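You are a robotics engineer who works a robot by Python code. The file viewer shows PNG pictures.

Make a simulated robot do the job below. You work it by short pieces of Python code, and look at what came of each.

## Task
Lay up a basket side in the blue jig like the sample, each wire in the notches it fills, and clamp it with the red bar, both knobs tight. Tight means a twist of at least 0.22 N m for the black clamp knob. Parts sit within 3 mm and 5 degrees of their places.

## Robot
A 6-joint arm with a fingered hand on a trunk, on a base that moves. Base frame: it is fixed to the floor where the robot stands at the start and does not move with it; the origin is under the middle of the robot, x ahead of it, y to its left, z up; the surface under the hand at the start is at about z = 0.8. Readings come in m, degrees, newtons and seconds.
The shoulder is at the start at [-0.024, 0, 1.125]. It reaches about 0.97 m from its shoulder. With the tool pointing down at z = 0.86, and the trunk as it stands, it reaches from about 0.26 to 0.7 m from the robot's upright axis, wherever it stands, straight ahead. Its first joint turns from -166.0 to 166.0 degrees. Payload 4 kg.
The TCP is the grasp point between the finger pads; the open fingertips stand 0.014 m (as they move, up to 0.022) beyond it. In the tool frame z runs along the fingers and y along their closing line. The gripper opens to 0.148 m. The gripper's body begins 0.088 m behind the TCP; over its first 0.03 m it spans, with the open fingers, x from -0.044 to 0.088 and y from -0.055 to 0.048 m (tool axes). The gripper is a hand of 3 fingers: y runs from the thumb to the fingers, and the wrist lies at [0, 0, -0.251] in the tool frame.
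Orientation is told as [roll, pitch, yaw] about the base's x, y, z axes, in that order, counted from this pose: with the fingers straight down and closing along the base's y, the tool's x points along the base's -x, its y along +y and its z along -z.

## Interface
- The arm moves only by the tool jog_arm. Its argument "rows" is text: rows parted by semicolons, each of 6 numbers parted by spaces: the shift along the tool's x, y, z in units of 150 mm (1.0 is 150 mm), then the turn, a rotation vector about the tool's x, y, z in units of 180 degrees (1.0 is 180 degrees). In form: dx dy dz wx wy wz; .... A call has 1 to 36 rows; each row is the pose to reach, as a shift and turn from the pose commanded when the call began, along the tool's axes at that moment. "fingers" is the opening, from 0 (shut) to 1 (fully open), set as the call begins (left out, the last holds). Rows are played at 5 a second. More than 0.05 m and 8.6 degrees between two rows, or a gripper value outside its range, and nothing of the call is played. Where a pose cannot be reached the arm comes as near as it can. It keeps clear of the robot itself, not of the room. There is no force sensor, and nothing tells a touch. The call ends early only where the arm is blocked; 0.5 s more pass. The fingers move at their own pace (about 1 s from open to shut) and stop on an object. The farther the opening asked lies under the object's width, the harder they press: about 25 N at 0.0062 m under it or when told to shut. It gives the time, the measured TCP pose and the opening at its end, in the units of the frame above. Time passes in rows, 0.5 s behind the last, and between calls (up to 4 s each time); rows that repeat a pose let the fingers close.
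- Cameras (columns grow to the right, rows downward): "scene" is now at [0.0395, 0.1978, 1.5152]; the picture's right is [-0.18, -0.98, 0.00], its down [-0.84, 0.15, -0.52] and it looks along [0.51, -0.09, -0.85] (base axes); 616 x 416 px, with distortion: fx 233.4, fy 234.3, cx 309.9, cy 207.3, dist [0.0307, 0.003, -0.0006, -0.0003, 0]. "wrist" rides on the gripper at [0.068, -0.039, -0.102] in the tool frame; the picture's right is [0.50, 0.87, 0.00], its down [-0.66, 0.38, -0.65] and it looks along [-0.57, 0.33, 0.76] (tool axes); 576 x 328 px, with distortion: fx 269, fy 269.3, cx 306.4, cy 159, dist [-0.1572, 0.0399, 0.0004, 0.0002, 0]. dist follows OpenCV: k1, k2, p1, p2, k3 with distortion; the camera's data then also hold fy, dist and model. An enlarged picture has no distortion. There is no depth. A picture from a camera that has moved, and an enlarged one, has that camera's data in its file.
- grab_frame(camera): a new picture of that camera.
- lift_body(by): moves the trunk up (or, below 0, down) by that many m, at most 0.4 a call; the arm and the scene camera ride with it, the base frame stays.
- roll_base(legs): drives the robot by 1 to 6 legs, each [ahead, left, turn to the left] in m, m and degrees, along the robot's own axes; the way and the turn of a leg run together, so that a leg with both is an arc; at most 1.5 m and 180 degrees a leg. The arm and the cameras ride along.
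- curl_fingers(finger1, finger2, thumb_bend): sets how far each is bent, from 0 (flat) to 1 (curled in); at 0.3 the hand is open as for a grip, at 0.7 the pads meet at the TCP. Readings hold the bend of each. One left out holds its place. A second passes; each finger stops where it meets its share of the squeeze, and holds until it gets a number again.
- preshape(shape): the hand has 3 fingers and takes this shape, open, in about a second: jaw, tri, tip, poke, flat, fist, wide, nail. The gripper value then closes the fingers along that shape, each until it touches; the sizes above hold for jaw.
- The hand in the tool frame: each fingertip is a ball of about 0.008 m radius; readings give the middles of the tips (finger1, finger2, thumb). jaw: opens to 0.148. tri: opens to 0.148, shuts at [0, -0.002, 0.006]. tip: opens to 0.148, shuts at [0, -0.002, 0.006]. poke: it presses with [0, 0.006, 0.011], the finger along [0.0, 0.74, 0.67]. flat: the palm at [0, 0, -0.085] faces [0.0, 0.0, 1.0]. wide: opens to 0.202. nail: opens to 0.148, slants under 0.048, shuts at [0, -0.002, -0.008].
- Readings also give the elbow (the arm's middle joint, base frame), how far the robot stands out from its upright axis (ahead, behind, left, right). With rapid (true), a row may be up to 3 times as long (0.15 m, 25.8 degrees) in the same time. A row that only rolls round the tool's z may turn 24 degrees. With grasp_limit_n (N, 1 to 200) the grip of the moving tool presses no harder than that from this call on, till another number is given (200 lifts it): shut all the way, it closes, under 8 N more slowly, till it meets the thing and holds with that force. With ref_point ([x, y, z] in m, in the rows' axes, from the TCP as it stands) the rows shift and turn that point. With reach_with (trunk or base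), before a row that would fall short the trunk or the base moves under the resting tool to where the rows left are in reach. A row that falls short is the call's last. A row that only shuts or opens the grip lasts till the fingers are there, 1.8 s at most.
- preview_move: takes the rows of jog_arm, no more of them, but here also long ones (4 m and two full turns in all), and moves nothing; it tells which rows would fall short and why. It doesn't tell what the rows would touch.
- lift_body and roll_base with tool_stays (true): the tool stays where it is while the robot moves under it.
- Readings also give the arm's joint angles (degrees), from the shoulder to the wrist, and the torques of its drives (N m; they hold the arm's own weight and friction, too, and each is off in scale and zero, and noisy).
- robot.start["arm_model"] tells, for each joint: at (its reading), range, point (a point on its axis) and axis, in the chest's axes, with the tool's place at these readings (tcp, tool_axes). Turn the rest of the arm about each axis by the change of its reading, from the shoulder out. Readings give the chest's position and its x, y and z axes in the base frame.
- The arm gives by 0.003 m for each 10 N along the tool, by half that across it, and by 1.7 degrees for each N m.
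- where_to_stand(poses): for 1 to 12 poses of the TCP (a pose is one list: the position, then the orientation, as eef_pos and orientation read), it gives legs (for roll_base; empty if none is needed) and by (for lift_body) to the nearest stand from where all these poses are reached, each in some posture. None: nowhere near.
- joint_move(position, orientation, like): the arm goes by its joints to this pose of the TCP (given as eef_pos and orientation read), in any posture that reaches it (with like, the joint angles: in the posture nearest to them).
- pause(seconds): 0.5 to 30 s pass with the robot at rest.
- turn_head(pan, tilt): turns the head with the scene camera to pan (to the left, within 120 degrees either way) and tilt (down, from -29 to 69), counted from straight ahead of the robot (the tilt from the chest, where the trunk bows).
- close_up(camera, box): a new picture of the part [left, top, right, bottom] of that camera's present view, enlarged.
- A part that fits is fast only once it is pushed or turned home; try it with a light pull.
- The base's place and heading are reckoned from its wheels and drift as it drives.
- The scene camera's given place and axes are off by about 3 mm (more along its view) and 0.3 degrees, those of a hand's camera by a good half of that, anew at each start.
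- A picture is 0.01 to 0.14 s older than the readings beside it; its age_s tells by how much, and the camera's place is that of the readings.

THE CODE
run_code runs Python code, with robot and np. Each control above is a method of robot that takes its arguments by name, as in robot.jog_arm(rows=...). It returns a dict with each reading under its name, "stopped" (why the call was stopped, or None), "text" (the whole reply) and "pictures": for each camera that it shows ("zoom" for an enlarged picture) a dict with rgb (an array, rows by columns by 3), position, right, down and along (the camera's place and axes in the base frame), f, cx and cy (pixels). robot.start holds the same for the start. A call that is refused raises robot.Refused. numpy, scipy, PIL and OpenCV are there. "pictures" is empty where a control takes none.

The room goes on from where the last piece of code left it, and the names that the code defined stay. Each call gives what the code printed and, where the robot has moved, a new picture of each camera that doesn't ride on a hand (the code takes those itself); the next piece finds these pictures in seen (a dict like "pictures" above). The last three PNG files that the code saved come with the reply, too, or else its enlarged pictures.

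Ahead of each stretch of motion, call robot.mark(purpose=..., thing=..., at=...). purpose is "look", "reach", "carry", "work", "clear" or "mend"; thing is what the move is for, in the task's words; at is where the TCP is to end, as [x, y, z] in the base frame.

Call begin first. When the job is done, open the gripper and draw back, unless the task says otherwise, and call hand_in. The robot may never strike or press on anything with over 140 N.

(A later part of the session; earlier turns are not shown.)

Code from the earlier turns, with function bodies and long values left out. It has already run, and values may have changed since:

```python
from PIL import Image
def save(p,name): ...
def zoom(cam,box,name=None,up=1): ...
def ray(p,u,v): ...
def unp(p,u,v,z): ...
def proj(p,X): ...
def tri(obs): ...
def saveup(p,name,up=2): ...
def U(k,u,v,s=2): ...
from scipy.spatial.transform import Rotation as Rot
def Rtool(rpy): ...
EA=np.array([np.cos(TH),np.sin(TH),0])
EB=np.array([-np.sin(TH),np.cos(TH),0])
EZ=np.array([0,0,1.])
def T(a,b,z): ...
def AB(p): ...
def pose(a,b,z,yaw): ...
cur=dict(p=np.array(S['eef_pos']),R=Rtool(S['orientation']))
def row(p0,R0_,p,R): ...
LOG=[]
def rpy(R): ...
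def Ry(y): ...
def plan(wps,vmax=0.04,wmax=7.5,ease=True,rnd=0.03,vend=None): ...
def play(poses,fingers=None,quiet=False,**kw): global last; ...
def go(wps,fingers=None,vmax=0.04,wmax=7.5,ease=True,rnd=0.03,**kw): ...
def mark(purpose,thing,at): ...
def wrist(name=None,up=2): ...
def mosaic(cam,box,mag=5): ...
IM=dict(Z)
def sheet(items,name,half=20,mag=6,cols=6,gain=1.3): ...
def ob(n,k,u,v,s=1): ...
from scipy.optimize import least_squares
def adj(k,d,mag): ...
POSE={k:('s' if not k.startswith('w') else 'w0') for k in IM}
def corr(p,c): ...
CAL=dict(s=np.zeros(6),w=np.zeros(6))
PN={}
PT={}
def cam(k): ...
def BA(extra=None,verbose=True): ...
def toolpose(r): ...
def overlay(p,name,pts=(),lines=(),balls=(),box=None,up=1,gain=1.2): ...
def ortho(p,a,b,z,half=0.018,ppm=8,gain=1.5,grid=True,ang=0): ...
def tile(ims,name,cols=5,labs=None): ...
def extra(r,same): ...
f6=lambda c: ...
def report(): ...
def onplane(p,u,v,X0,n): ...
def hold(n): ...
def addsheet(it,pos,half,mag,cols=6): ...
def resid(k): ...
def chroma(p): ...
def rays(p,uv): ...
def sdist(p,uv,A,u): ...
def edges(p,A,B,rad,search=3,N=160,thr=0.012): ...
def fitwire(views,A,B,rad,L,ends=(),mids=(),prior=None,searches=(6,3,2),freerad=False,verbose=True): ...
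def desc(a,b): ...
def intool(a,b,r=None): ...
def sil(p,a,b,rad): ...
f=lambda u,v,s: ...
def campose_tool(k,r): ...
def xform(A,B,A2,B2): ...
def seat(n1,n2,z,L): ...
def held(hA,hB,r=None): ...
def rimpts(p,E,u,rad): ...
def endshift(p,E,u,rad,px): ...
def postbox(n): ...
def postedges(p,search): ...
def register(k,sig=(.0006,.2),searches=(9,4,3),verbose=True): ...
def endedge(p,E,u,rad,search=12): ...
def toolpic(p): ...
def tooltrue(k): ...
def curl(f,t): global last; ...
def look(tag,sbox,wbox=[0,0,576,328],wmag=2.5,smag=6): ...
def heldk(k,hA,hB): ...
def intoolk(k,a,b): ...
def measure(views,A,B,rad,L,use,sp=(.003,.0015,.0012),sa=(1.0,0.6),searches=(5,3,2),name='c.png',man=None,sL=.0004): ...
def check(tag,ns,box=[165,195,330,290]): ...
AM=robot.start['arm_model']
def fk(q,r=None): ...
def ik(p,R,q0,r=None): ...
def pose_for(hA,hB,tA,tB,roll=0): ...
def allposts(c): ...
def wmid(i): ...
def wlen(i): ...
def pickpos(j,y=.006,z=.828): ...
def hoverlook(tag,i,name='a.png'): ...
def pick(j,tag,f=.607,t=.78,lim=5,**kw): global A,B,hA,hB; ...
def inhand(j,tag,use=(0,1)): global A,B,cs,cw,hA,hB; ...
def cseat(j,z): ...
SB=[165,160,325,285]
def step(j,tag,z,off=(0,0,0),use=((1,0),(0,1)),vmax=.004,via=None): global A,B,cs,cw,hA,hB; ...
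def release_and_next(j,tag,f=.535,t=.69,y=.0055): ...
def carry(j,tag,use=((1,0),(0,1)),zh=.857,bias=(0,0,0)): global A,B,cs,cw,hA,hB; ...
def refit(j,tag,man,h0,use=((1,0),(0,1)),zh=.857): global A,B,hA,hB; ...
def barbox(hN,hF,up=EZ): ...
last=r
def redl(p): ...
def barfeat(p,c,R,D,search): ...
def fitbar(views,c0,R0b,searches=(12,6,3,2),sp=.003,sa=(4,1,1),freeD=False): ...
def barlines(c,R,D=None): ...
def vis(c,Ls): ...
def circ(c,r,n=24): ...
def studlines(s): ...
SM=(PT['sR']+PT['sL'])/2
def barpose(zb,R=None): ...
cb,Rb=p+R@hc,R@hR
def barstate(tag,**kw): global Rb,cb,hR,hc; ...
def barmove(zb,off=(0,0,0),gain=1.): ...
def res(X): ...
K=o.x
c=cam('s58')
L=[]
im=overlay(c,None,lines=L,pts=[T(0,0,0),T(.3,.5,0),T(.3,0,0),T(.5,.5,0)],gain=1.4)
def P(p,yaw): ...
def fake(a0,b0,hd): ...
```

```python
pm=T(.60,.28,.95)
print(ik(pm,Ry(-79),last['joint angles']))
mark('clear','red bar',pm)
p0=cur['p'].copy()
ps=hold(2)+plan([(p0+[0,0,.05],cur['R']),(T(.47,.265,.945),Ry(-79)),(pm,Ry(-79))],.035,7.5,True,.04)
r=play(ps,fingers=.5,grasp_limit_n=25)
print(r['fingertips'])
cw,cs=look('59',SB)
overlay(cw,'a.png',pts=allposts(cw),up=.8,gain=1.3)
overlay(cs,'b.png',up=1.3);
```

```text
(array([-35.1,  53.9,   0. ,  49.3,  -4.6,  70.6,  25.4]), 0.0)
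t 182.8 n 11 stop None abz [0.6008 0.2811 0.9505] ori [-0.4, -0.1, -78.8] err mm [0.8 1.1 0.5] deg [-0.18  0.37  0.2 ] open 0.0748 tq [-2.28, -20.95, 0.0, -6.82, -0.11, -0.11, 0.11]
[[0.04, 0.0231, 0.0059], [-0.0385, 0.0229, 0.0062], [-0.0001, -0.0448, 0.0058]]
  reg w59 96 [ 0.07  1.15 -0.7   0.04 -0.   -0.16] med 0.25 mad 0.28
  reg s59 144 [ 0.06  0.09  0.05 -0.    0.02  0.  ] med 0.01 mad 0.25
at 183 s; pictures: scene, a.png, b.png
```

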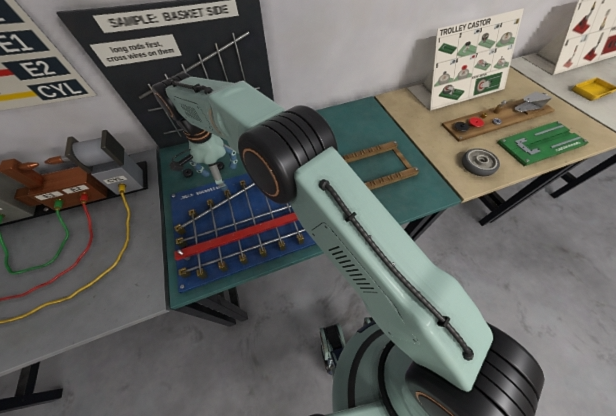

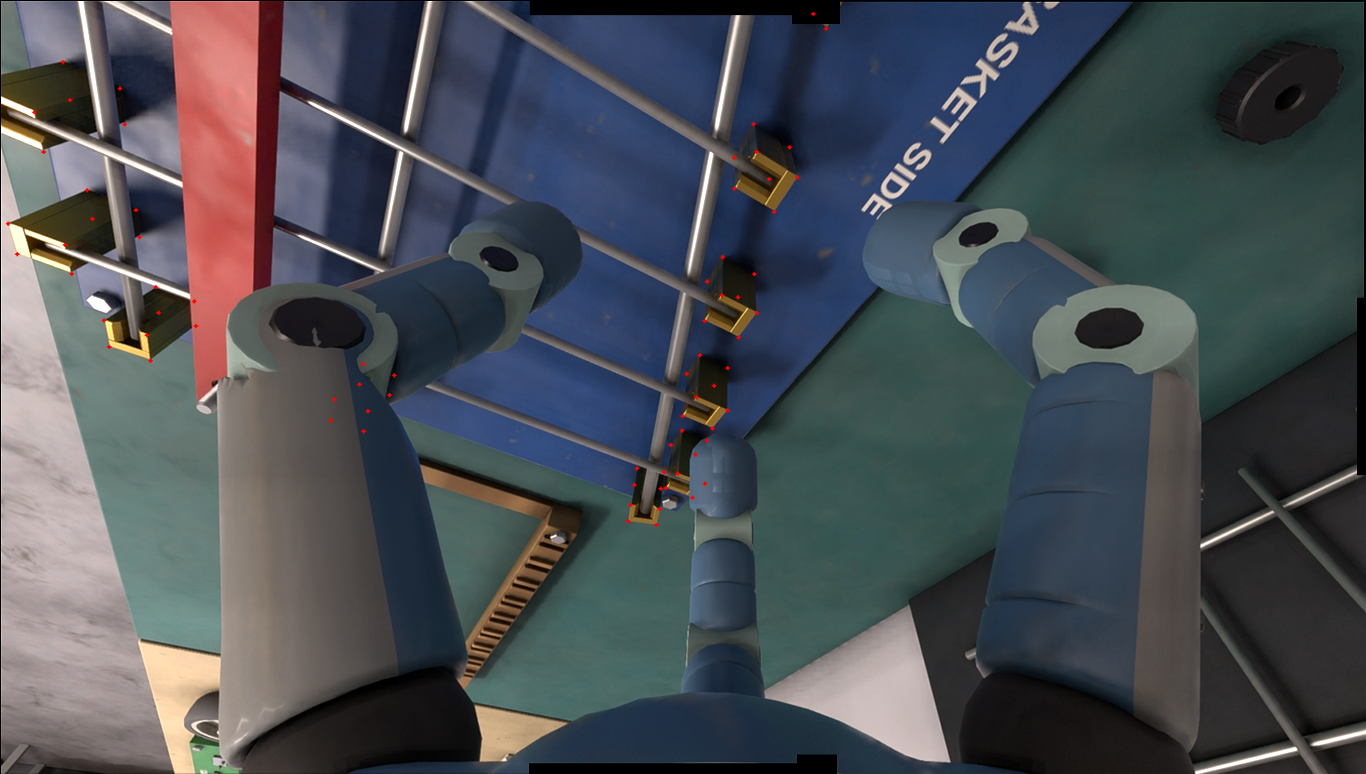

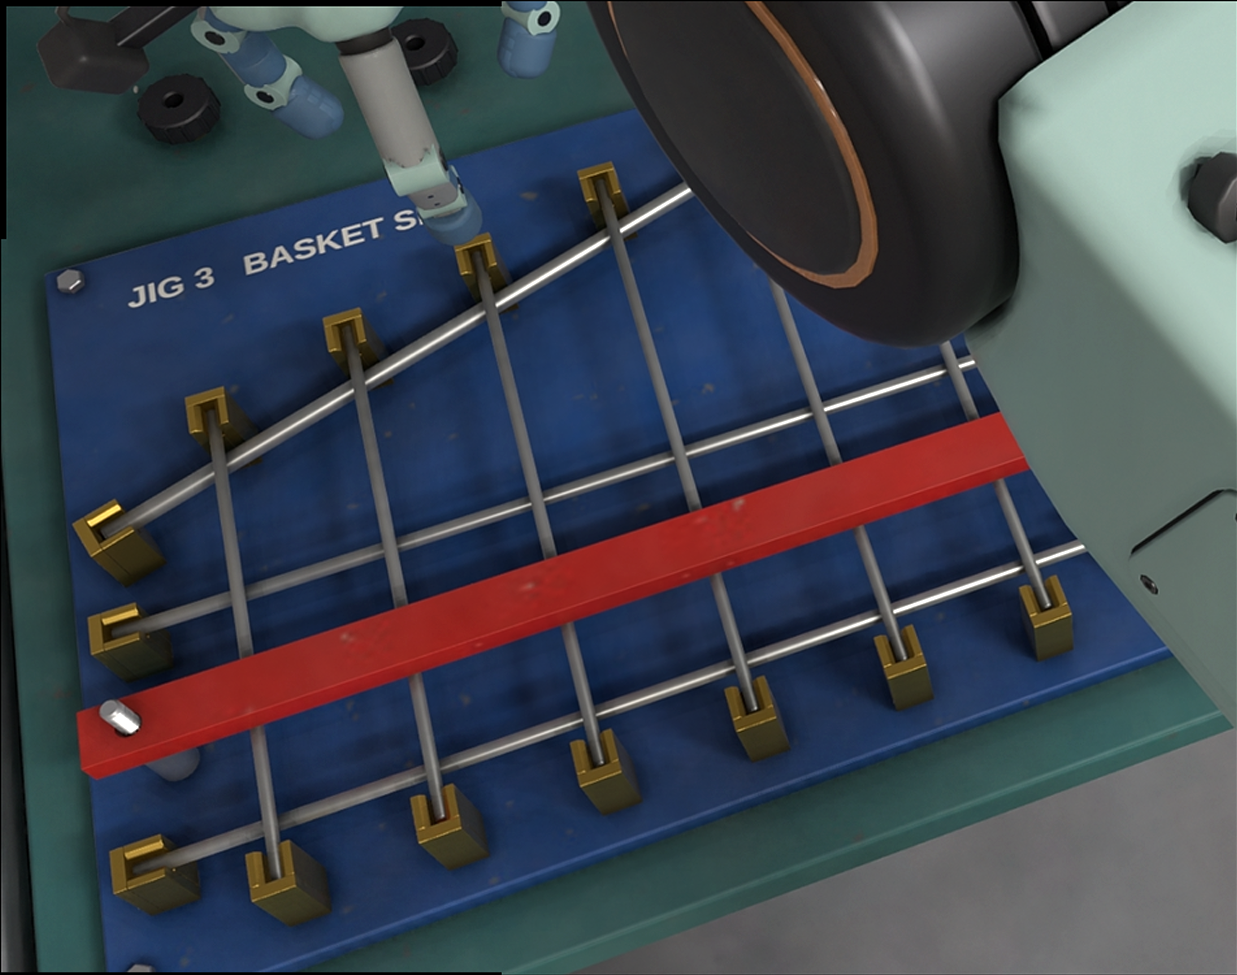

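```python
cb0=np.r_[SM[:2],.8575];print(AB(cb),AB(cb0))
cb1,Rb1,D=fitbar([cw,cs],cb0,Rb)
print(AB(cb1),D)
overlay(cw,'a.png',lines=vis(cw,barlines(cb1,Rb1)),box=[0,0,700,600],up=1.5,gain=1.3)
ims=[]
for c,K_ in [(cw,K),(cs,K),(cs,PT['k2'])]:
    uv=proj(c,K_)[0];print(uv)
    h=100 if c is cw else 50
    ims.append(Image.fromarray(overlay(c,None,box=[uv[0]-h,uv[1]-h,uv[0]+h,uv[1]+h],up=300/h,gain=2.5)))
W=Image.new('RGB',(1800,600))
for i,x in enumerate(ims): W.paste(x,(i*600,0))
W.save('b.png')
```

```text
[0.4341 0.26   0.8559] [0.4346 0.2601 0.8575]
  bar dx [ 0.4 -0.7 -5.6] [ 1.82 -0.02  0.05] sd [0.46 0.18 0.33] [0.79 0.26 0.14] n [(21, 0), (153, 14)] cost 20.4 D [0.2082 0.0119 0.0056 0.1904 0.0048]
  centre [0.4339 0.2597 0.8519] rpy [  1.52   0.1  -79.17] holes(bottom) [0.4333 0.4501 0.8466] [0.4348 0.0693 0.8459]
[0.4339 0.2597 0.8519] [0.2082 0.0119 0.0056 0.1904 0.0048]
[1293.7821  386.4725]
[318.989   30.7122]
[132.4337  76.5091]
at 183 s; pictures: a.png, b.png
```

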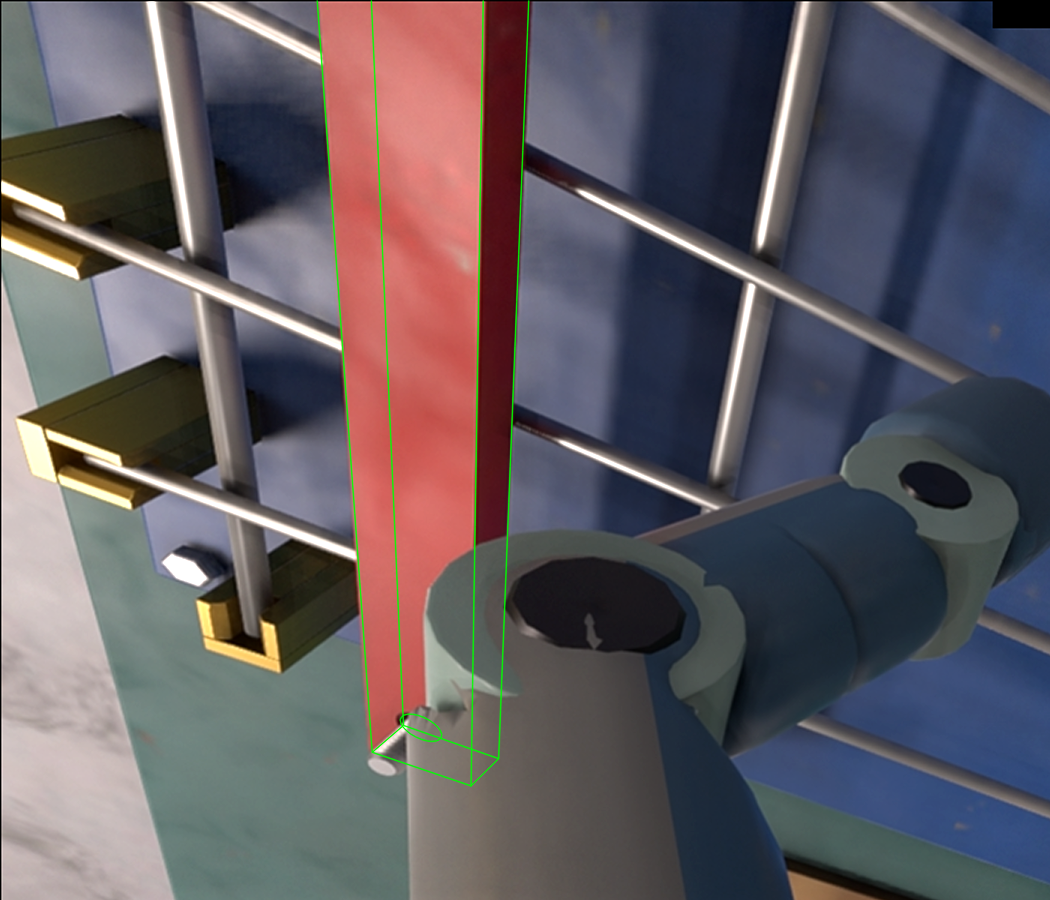

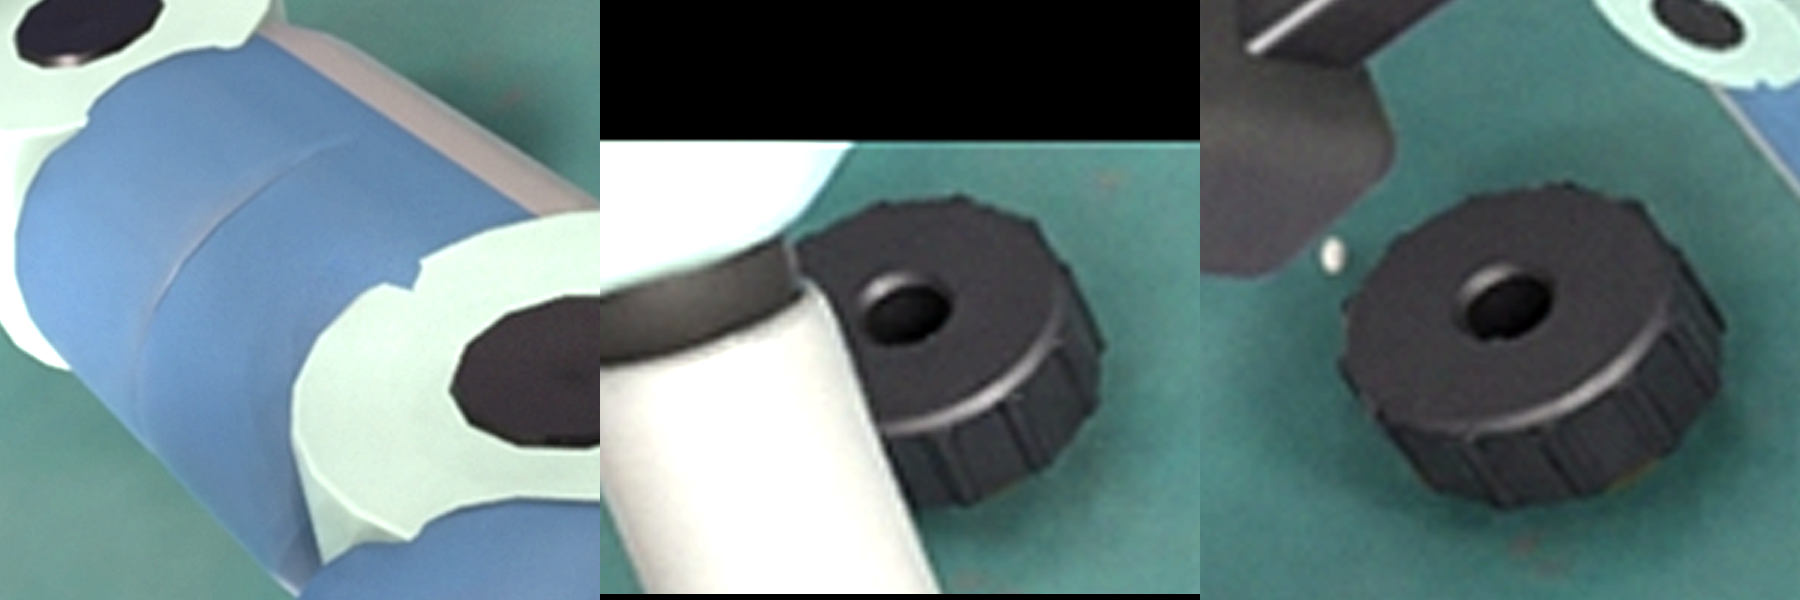

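```python
PT['bar']=cb1.copy()
uv=proj(cw,PT['k2'])[0];print(uv)
bx=[int(uv[0]-100),int(uv[1]-100),int(uv[0]+100),int(uv[1]+100)];print(bx)
overlay(cw,'a.png',box=bx,up=5,gain=3);
```

```text
[1611.1327  121.9457]
[1511, 21, 1711, 221]
at 183 s; pictures: a.png
```

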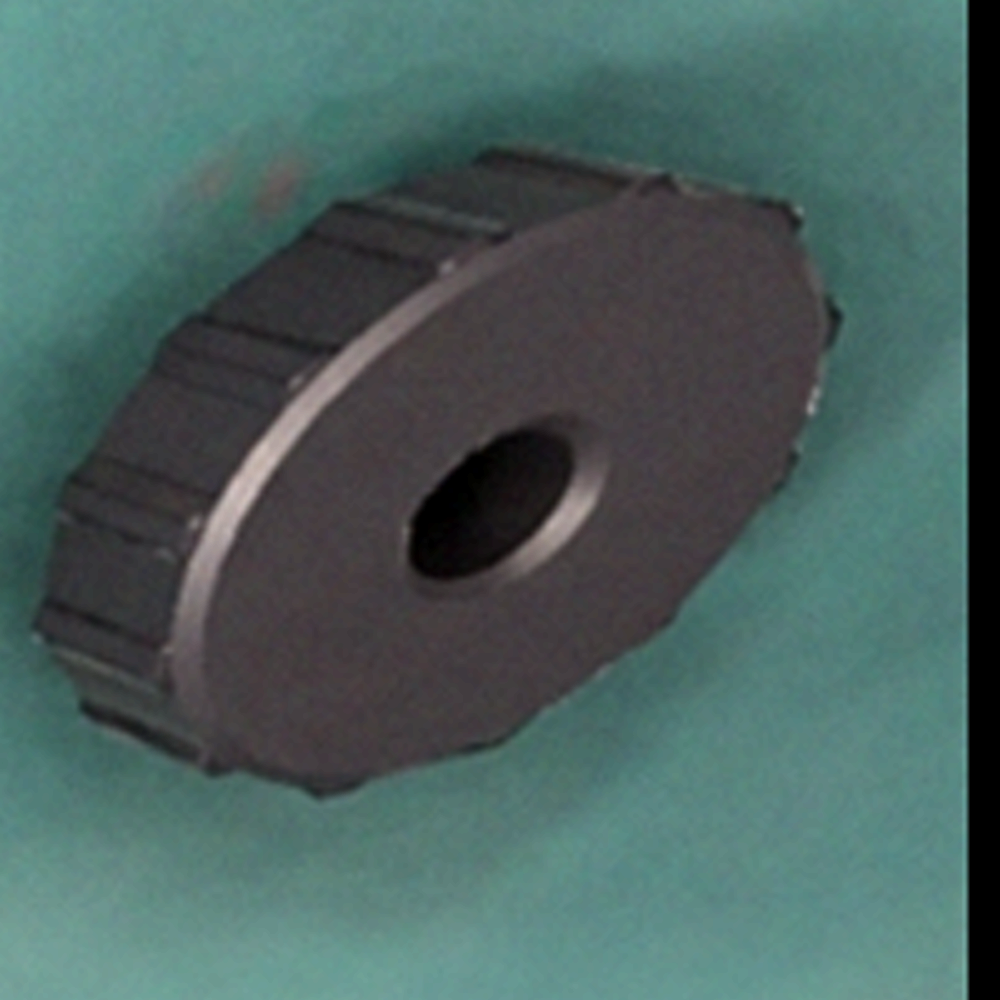

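```python
X2,e=tri([(cw,1511+492/5,21+504/5),(cs,82+310/6,26+308/6)]);print('k2 bore',AB(X2),e)
X1=onplane(cs,268+308/6,-19+315/6,X2,EZ);print('k1 bore',AB(X1))
def knoblines(K_,R=np.eye(3),h=.013,H=.021,rr=.017):
    f=lambda z,r:[K_+R@np.array([r*np.cos(t),r*np.sin(t),z]) for t in np.linspace(0,2*np.pi,48)]
    return [f(-.0008,.004),f(0,rr-.001),f(-h,rr),f(-H,.009)]
ims=[]
for c,K_,h in [(cw,X2,100),(cs,X2,50),(cam('w54'),X1,100),(cam('w23'),X1,70)]:
    K_=K_+[0,0,.0008];uv=proj(c,K_)[0]
    ims.append(Image.fromarray(overlay(c,None,lines=knoblines(K_),box=[int(uv[0]-h),int(uv[1]-h),int(uv[0]-h)+2*h,int(uv[1]-h)+2*h],up=300/h,gain=2.5)))
W=Image.new('RGB',(1200,1200))
for i,x in enumerate(ims): W.paste(x,(i%2*600,i//2*600))
W.save('b.png')
```

```text
k2 bore [0.7802 0.4175 0.8166] [array([-0.1,  0.2]), array([-0.1,  0.1])]
k1 bore [0.7754 0.3004 0.8166]
at 183 s; pictures: b.png
```

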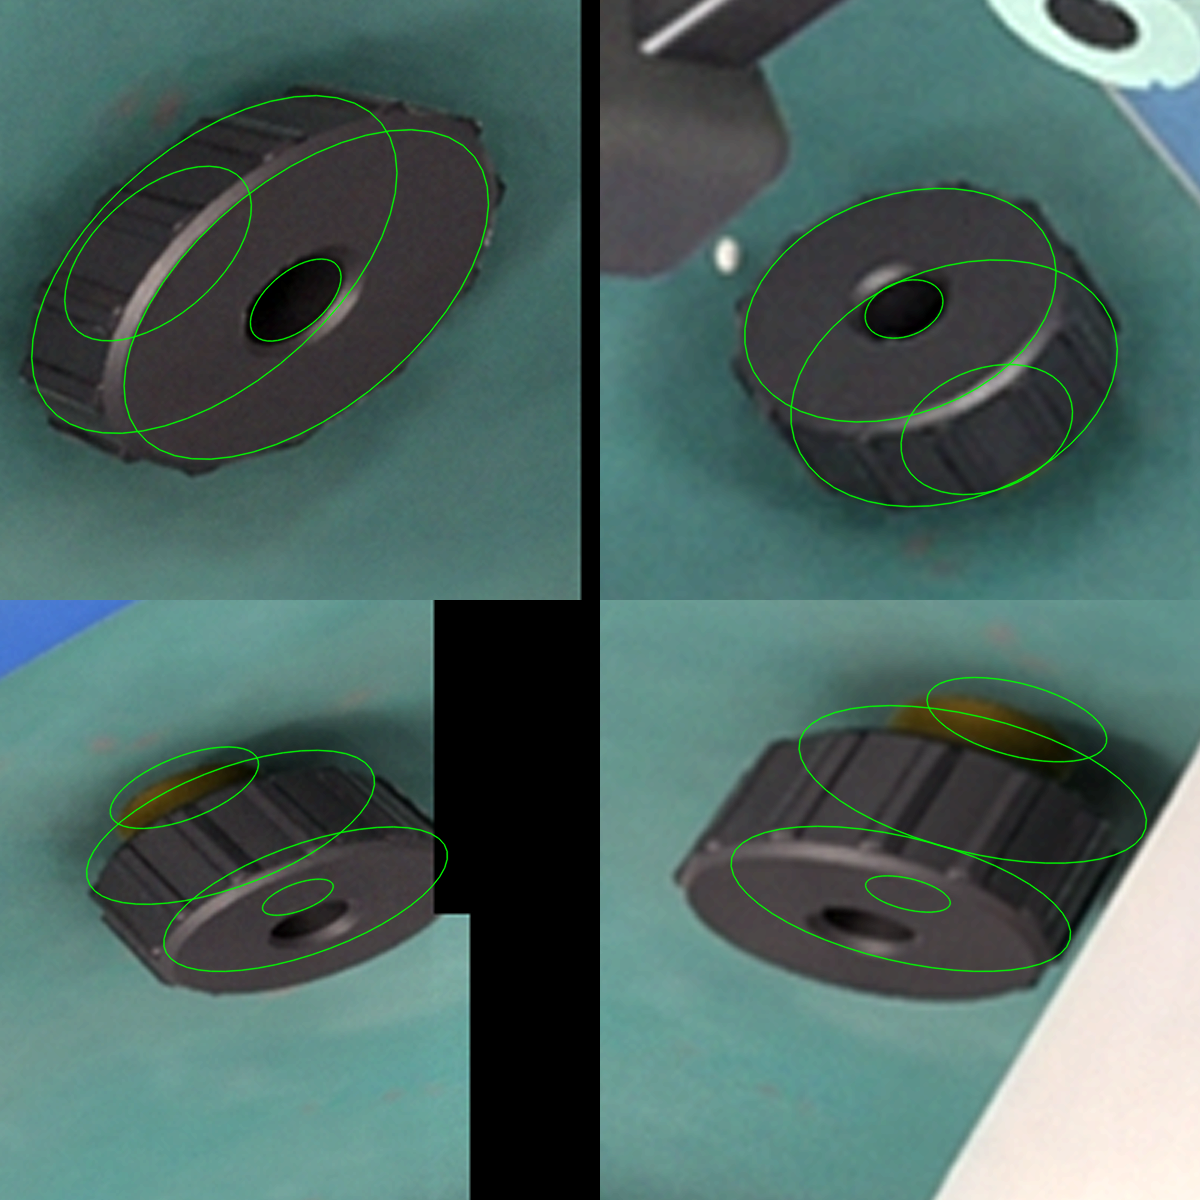

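```python
K_=X1+[0,0,.0008]
u54=proj(cam('w54'),K_)[0];u23=proj(cam('w23'),K_)[0]
u4=proj(cam('w4'),PT['k1'])[0]
X1,e=tri([(cam('w54'),int(u54[0]-100)+308/3,int(u54[1]-100)+320/3),(cam('w23'),int(u23[0]-70)+267*70/300,int(u23[1]-70)+323*70/300),(cam('w4'),int(u4[0]-80)+219/3,int(u4[1]-60)+180/3),(cs,268+308/6,-19+315/6)]);print(AB(X1),e)
X2=onplane(cs,82+310/6,26+308/6,X1,EZ);print(AB(X2),AB(onplane(cw,1511+492/5,21+504/5,X1,EZ)))
ims=[]
for c,K_,h in [(cw,X2,100),(cs,X2,50),(cam('w54'),X1,100),(cam('w23'),X1,70)]:
    K_=K_+[0,0,.0008];uv=proj(c,K_)[0]
    ims.append(Image.fromarray(overlay(c,None,lines=knoblines(K_,h=.012,H=.020),box=[int(uv[0]-h),int(uv[1]-h),int(uv[0]-h)+2*h,int(uv[1]-h)+2*h],up=300/h,gain=2.5)))
W=Image.new('RGB',(1200,1200))
for i,x in enumerate(ims): W.paste(x,(i%2*600,i//2*600))
W.save('b.png')
```

```text
[0.7696 0.2996 0.8224] [array([-0.6,  0.1]), array([ 0.1, -0.1]), array([0.1, 0.2]), array([-0.3, -0. ])]
[0.7743 0.4155 0.8224] [0.7748 0.4159 0.8224]
at 183 s; pictures: b.png
```

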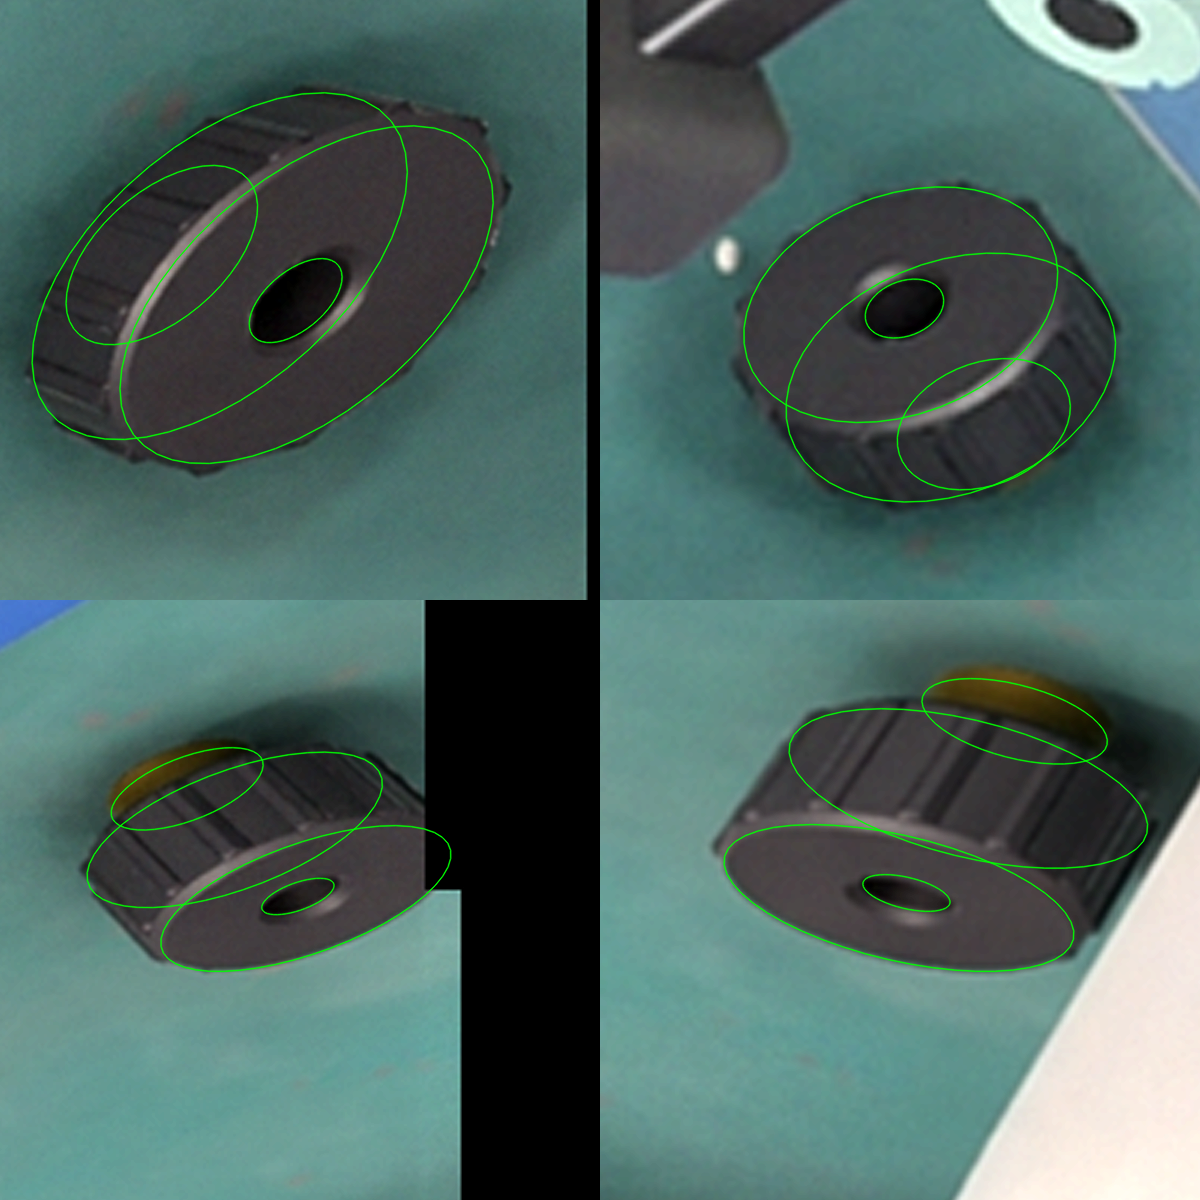

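```python
PT['k1']=X1+[0,0,.0008];PT['k2']=X2+[0,0,.0008]+T(.0002,.0002,0)
tg=T(.11,.30,0);print(tg)
mark('reach','black clamp knob',cur['p'])
r=robot.roll_base(legs=[[round(float(tg[0]),3),round(float(tg[1]),3),0]],tool_stays=True);last=r
print(r['text'])
print(AB(r['eef_pos']))
```

```text
[0.0529 0.3151 0.    ]
time: 190.0
eef_pos: [0.5352, 0.3879, 0.9513]
orientation: [-0.2, -0.2, -79.0]
opening: 0.0748
shape: jaw
bend: [0.5, 0.5, 0.5]
fingertips: [[0.04, 0.0231, 0.0059], [-0.0385, 0.0229, 0.0062], [-0.0001, -0.0448, 0.0058]]
joint angles: [-8.3, 26.4, 0.0, 100.1, -1.6, 46.2, -1.9]
joint torques: [-0.78, -14.68, 0.2, -5.01, 0.04, -0.07, 0.12]
elbow: [0.2676, 0.3445, 1.4152]
trunk travel left (down, up): [-0.275, 0.042]
robot x, y, heading: [0.0516, 0.3195, -0.1]
stands out: [0.543, 0.278, 0.345, 0.26]
chest position: [-0.0036, 0.3172, 1.1288]
chest axes: [[0.9912, -0.0028, -0.1321], [0.0028, 1.0, 0.0002], [0.1321, -0.0006, 0.9912]]
head pan, tilt: [-10.3, 58.6]
[0.5974 0.2828 0.9513]
at 190 s; pictures: scene
```

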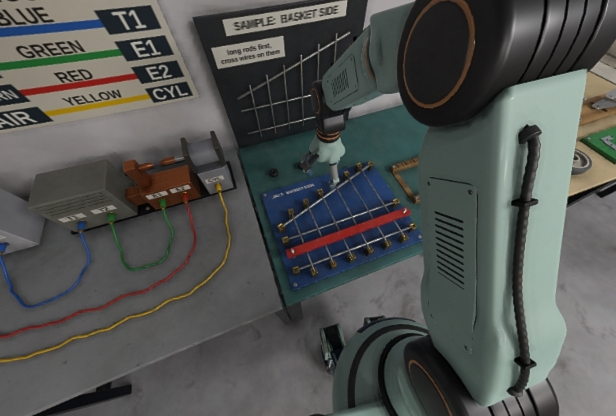

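```python
SB=[255,150,430,295]
raw_s=mosaic('scene',SB,6);raw_w=mosaic('wrist',[0,0,576,328],2.5)
def applyD(p,DR,Dt):
    q=dict(p);q['position']=DR@np.array(p['position'])+Dt
    for k in ['right','down','along']: q[k]=DR@np.array(p[k])
    return q
def mkD(x):
    DR=Rot.from_rotvec([0,0,x[2]]).as_matrix();c0=T(.5,.26,0);return DR,c0-DR@c0+T(x[0],x[1],0)
def cams(x): return [corr(applyD(raw_s,*mkD(x)),CAL['s']),corr(applyD(raw_w,*mkD(x)),CAL['w'])]
c1,c2=cams(np.zeros(3))
overlay(c1,'a.png',pts=allposts(c1),up=1.2);overlay(c2,'b.png',pts=allposts(c2),up=.8);
```

```text
at 190 s; pictures: a.png, b.png
```

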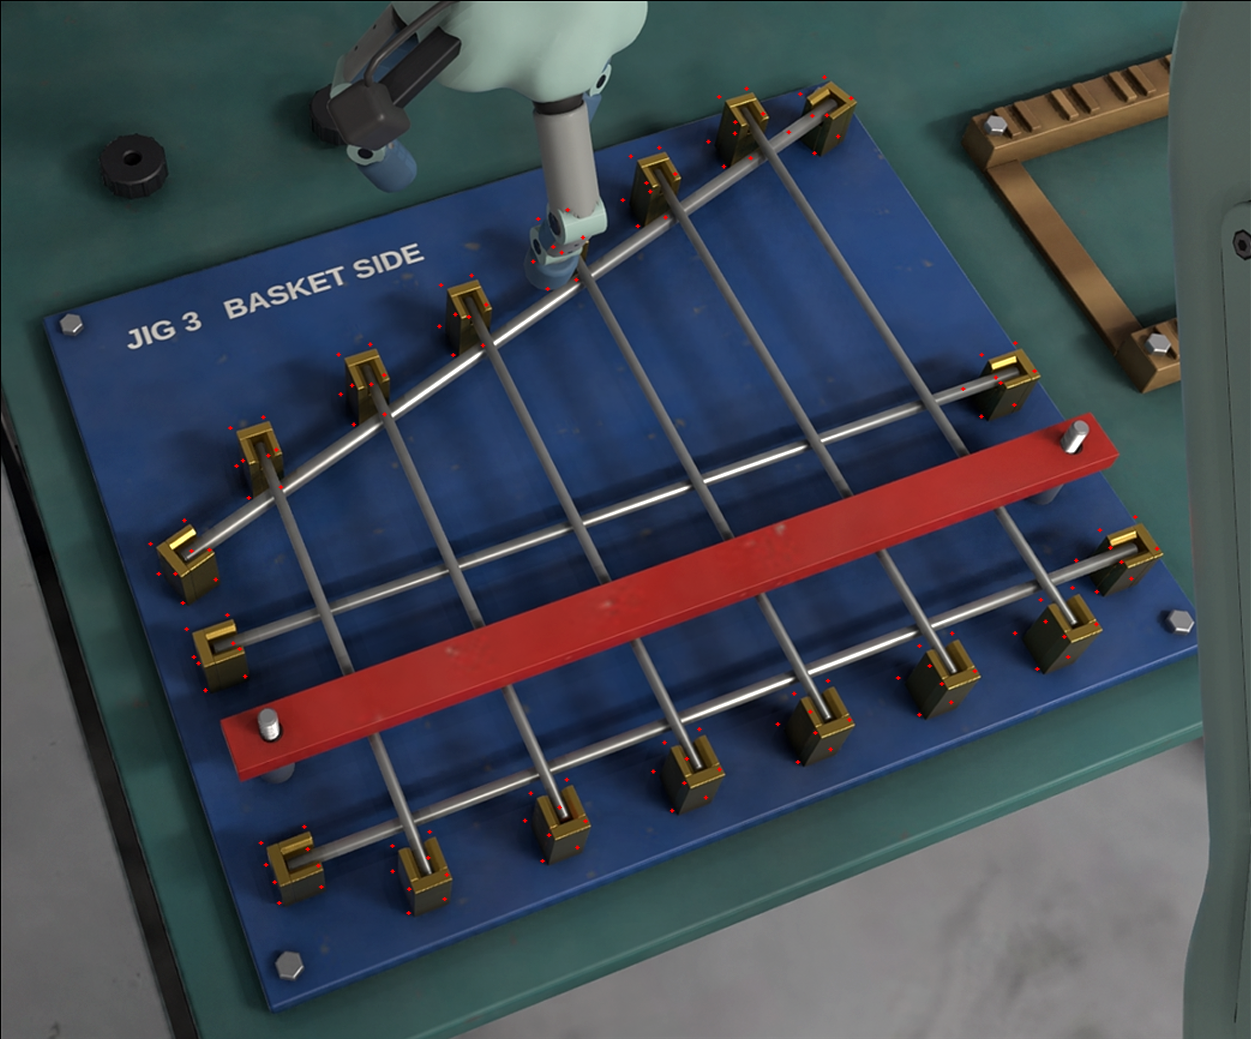

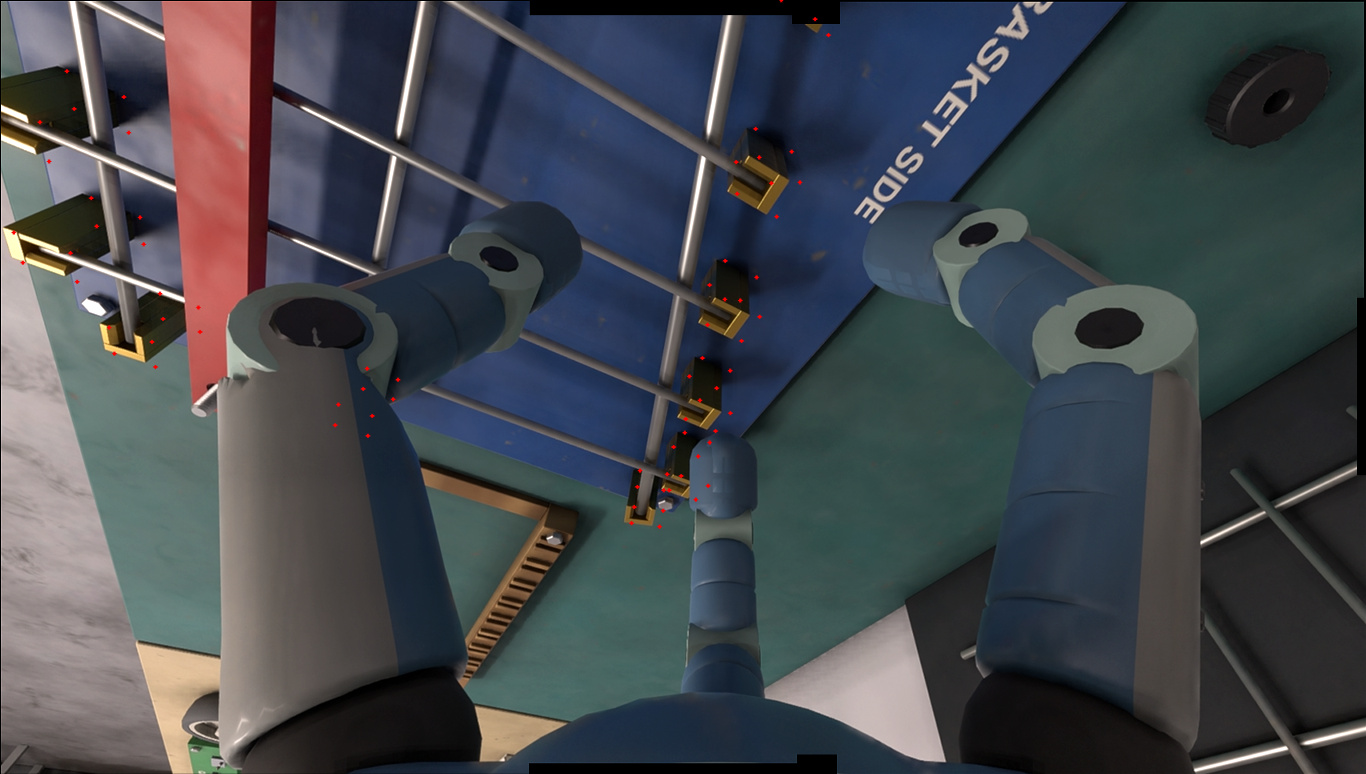

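```python
for i,(raw,g) in enumerate([(raw_s,'s'),(raw_w,'w')]):
    x=np.zeros(6);sc=np.r_[.01,.01,np.radians(1),.001,np.radians([.15,.15])]
    def cm(x):
        DR=Rot.from_rotvec(x[4]*EA+x[5]*EB+x[2]*EZ).as_matrix();c0=T(.5,.26,.84);Dt=c0-DR@c0+T(x[0],x[1],x[3])
        return corr(applyD(raw,DR,Dt),CAL[g])
    for s in (20,12,6,3,3):
        E=postedges(cm(x),s)
        o=least_squares(lambda x:np.r_[x/sc,((proj(cm(x),E[:,:3])-E[:,3:5])*E[:,5:]).sum(1)/1.2],x,x_scale=.001,loss='cauchy');x=o.x
    print(g,len(E),(x[[0,1,3]]*1e3).round(2),np.degrees(x[[4,5,2]]).round(2),np.median(np.abs(o.fun[6:]*1.2)).round(2))
    if g=='s': xs=x.copy()
    else: xw=x.copy()
print(CAL)
```

```text
s 166 [2.7  1.8  0.21] [-0.09  0.02  0.15] 0.25
w 104 [3.73 1.53 0.79] [0.08 0.1  0.25] 0.28
{'s': array([ 0.0014,  0.0017,  0.0019, -0.0033, -0.0017, -0.0027]), 'w': array([-0.    , -0.0007, -0.0031,  0.0019, -0.    ,  0.0003])}
at 190 s; pictures: none, as the robot has not moved
```

```python
DR,Dt=mkD([.003,.0017,np.radians(.17)])
_mosaic0=mosaic
def mosaic(cam_,box,mag=5): return applyD(_mosaic0(cam_,box,mag),DR,Dt)
def toolpose(r): return DR@np.array(r['eef_pos'])+Dt,DR@Rtool(r['orientation'])
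def mark(purpose,thing,at): robot.mark(purpose=purpose,thing=thing,at=[round(float(x),4) for x in DR.T@(np.array(at)-Dt)])
def play(poses,fingers=None,quiet=False,**kw):
    global last
    assert len(poses)<=36,len(poses)
    rows='; '.join(row(cur['p'],cur['R'],p,R) for p,R in poses)
    if fingers is not None: kw['fingers']=float(fingers)
    r=robot.jog_arm(rows=rows,**kw);last=r
    cur['p']=np.array(poses[-1][0],float);cur['R']=poses[-1][1]
    p,R=toolpose(r);e=p-cur['p'];er=np.degrees(Rot.from_matrix(R@cur['R'].T).as_rotvec())
    LOG.append(dict(cmd=(cur['p'].copy(),cur['R'].copy()),r={k:v for k,v in r.items() if k!='pictures'}))
    if not quiet or r['stopped']: print('t',r['time'],'n',len(poses),'stop',r['stopped'],'abz',AB(p),'ori',r['orientation'],'err mm',np.round(AB(e)*1e3,1),'deg',np.round(er,2),'open',r['opening'],'j7',r['joint angles'][6],'tq',r['joint torques'])
    return r
IM['s60']=applyD(raw_s,DR,Dt);POSE['s60']='s';IM['w60']=applyD(raw_w,DR,Dt);POSE['w60']='w60'
cs=register('s60',(.002,.2));CAL['s']=CAL['s']+PN['s_s60'];PN['s_s60']=np.zeros(6)
cw=register('w60')
p,R=tooltrue('w60');print(AB(p),rpy(R),AB(toolpose(last)[0]),AB(cur['p']))
ims=[]
for n in ['sL','sR','k2']:
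    uv=proj(cs,PT[n])[0];h=40
    ims.append(Image.fromarray(overlay(cs,None,lines=studlines(PT[n])[:2] if n[0]=='s' else knoblines(PT[n]),box=[int(uv[0]-h),int(uv[1]-h),int(uv[0]-h)+2*h,int(uv[1]-h)+2*h],up=300/h,gain=1.5)))
W=Image.new('RGB',(1800,600))
for i,x in enumerate(ims): W.paste(x,(i*600,0))
W.save('b.png')
for nm,p,y in [('k1',PT['k1'],-79),('k1',PT['k1'],0),('sR',PT['sR'],0),('sR',PT['sR'],35),('k2',PT['k2'],0),('sL',PT['sL'],100)]:
    print(nm,y,ik(p,Ry(y),[0,50,0,70,0,50,-80-y]))
```

```text
reg s60 166 [-0.99  0.27 -0.24  0.01  0.07 -0.03] med 0.22 mad 0.26
  reg w60 105 [ 0.59  1.16 -0.12  0.12  0.03 -0.09] med 0.26 mad 0.43
[0.6013 0.2837 0.9514] [ -0.3222   0.0246 -78.7082] [0.6004 0.2848 0.9513] [0.6  0.28 0.95]
k1 -79 (array([-10.1,  63.4,   0. ,  48.6,  -1.5,  60.5,  -0.4]), 0.0)
k1 0 (array([-10.1,  63.4,   0. ,  48.7,  -1.5,  60.4, -79.4]), 0.0)
sR 0 (array([  23.5,   26.3,    0. ,  120.5,    6.8,   26.4, -119.5]), 0.0)
sR 35 (array([  23.5,   26.3,    0. ,  120.5,    6.8,   26.4, -154.5]), 0.0)
k2 0 (array([-19.7,  67.3,   0. ,  41.1,  -2.8,  64.5, -69.4]), 0.0)
sL 100 (array([ -33.3,   23.1,    0. ,  129.2,  -11.4,   21.7, -146.5]), 0.0)
at 190 s; pictures: b.png
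```

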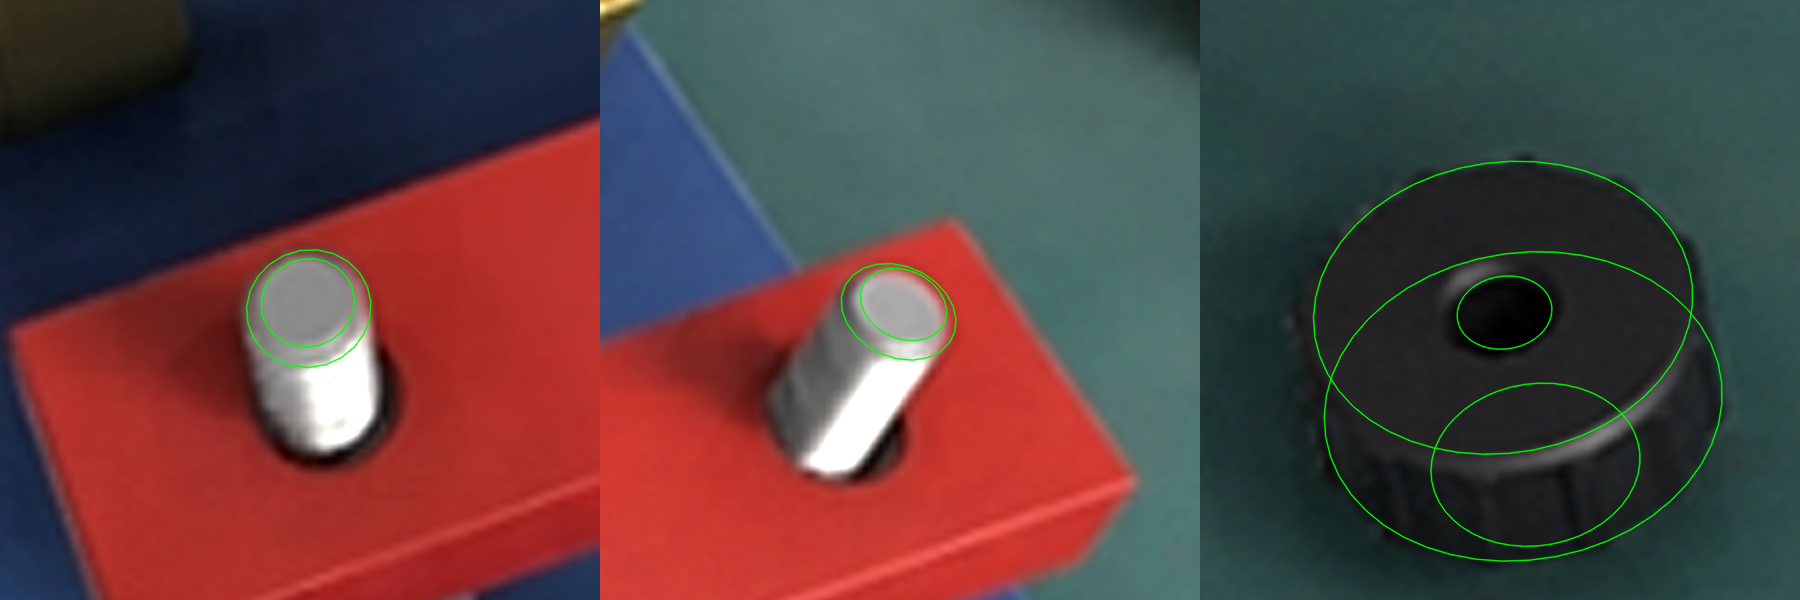

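```python
print(robot.preview_move(rows='0 0 0 0 0 0')['text'])
cur['p']=T(.6010,.2840,.9510);cur['R']=Ry(-78.8)
g=np.r_[PT['k1'][:2],.8235]
mark('reach','black clamp knob',g)
ps=plan([(g+[0,0,.075]-.02*EA,Ry(-32)),(g+[0,0,.035],Ry(-25)),(g,Ry(-25))],.035,8,True,.04)
print(len(ps));print(np.array([AB(p) for p,R in ps]))
r=play(ps,fingers=.45)
print(r['fingertips'])
IM['w61']=mosaic('wrist',[0,0,576,328],2.5);POSE['w61']='w61';cw=cam('w61')
IM['s61']=mosaic('scene',SB,6);POSE['s61']='s';cs=register('s61',(.0003,.03))
p,R=tooltrue('w61');print(AB(p),rpy(R))
tips=[(p+R@np.array(t),.0075) for t in r['fingertips']]
overlay(cw,'a.png',lines=knoblines(PT['k1']),balls=tips,up=.8,gain=1.8)
overlay(cs,'b.png',balls=tips,box=[100,0,500,250],up=3,gain=1.6);
```

```text
every row is in reach
fingertips at the last pose, as now bent (base frame): [[0.551, 0.431, 0.945], [0.566, 0.354, 0.945], [0.492, 0.379, 0.945]]
11
[[0.6111 0.2851 0.9474]
 [0.6301 0.287  0.9407]
 [0.6522 0.2894 0.9329]
 [0.6744 0.2917 0.9251]
 [0.6971 0.2941 0.917 ]
 [0.7192 0.2964 0.9092]
 [0.7411 0.2986 0.9009]
 [0.7581 0.2996 0.8816]
 [0.7684 0.2996 0.8531]
 [0.7696 0.2996 0.8329]
 [0.7696 0.2996 0.8235]]
t 192.6 n 11 stop None abz [0.7688 0.2996 0.8215] ori [-0.3, 0.2, -25.2] err mm [-0.8  0.  -2. ] deg [-0.19  0.31 -0.03] open 0.0668 j7 -54.4 tq [-0.89, -21.98, -0.01, -6.07, -0.01, -0.11, 0.11]
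[[0.0355, 0.02, 0.0064], [-0.036, 0.0208, 0.0044], [-0.0008, -0.0409, 0.0058]]
  reg s61 105 [ 0.02  0.02 -0.04  0.    0.   -0.01] med 0.18 mad 0.29
[0.7686 0.2989 0.8223] [ -0.281    0.311  -24.9875]
at 193 s; pictures: scene, a.png, b.png
```

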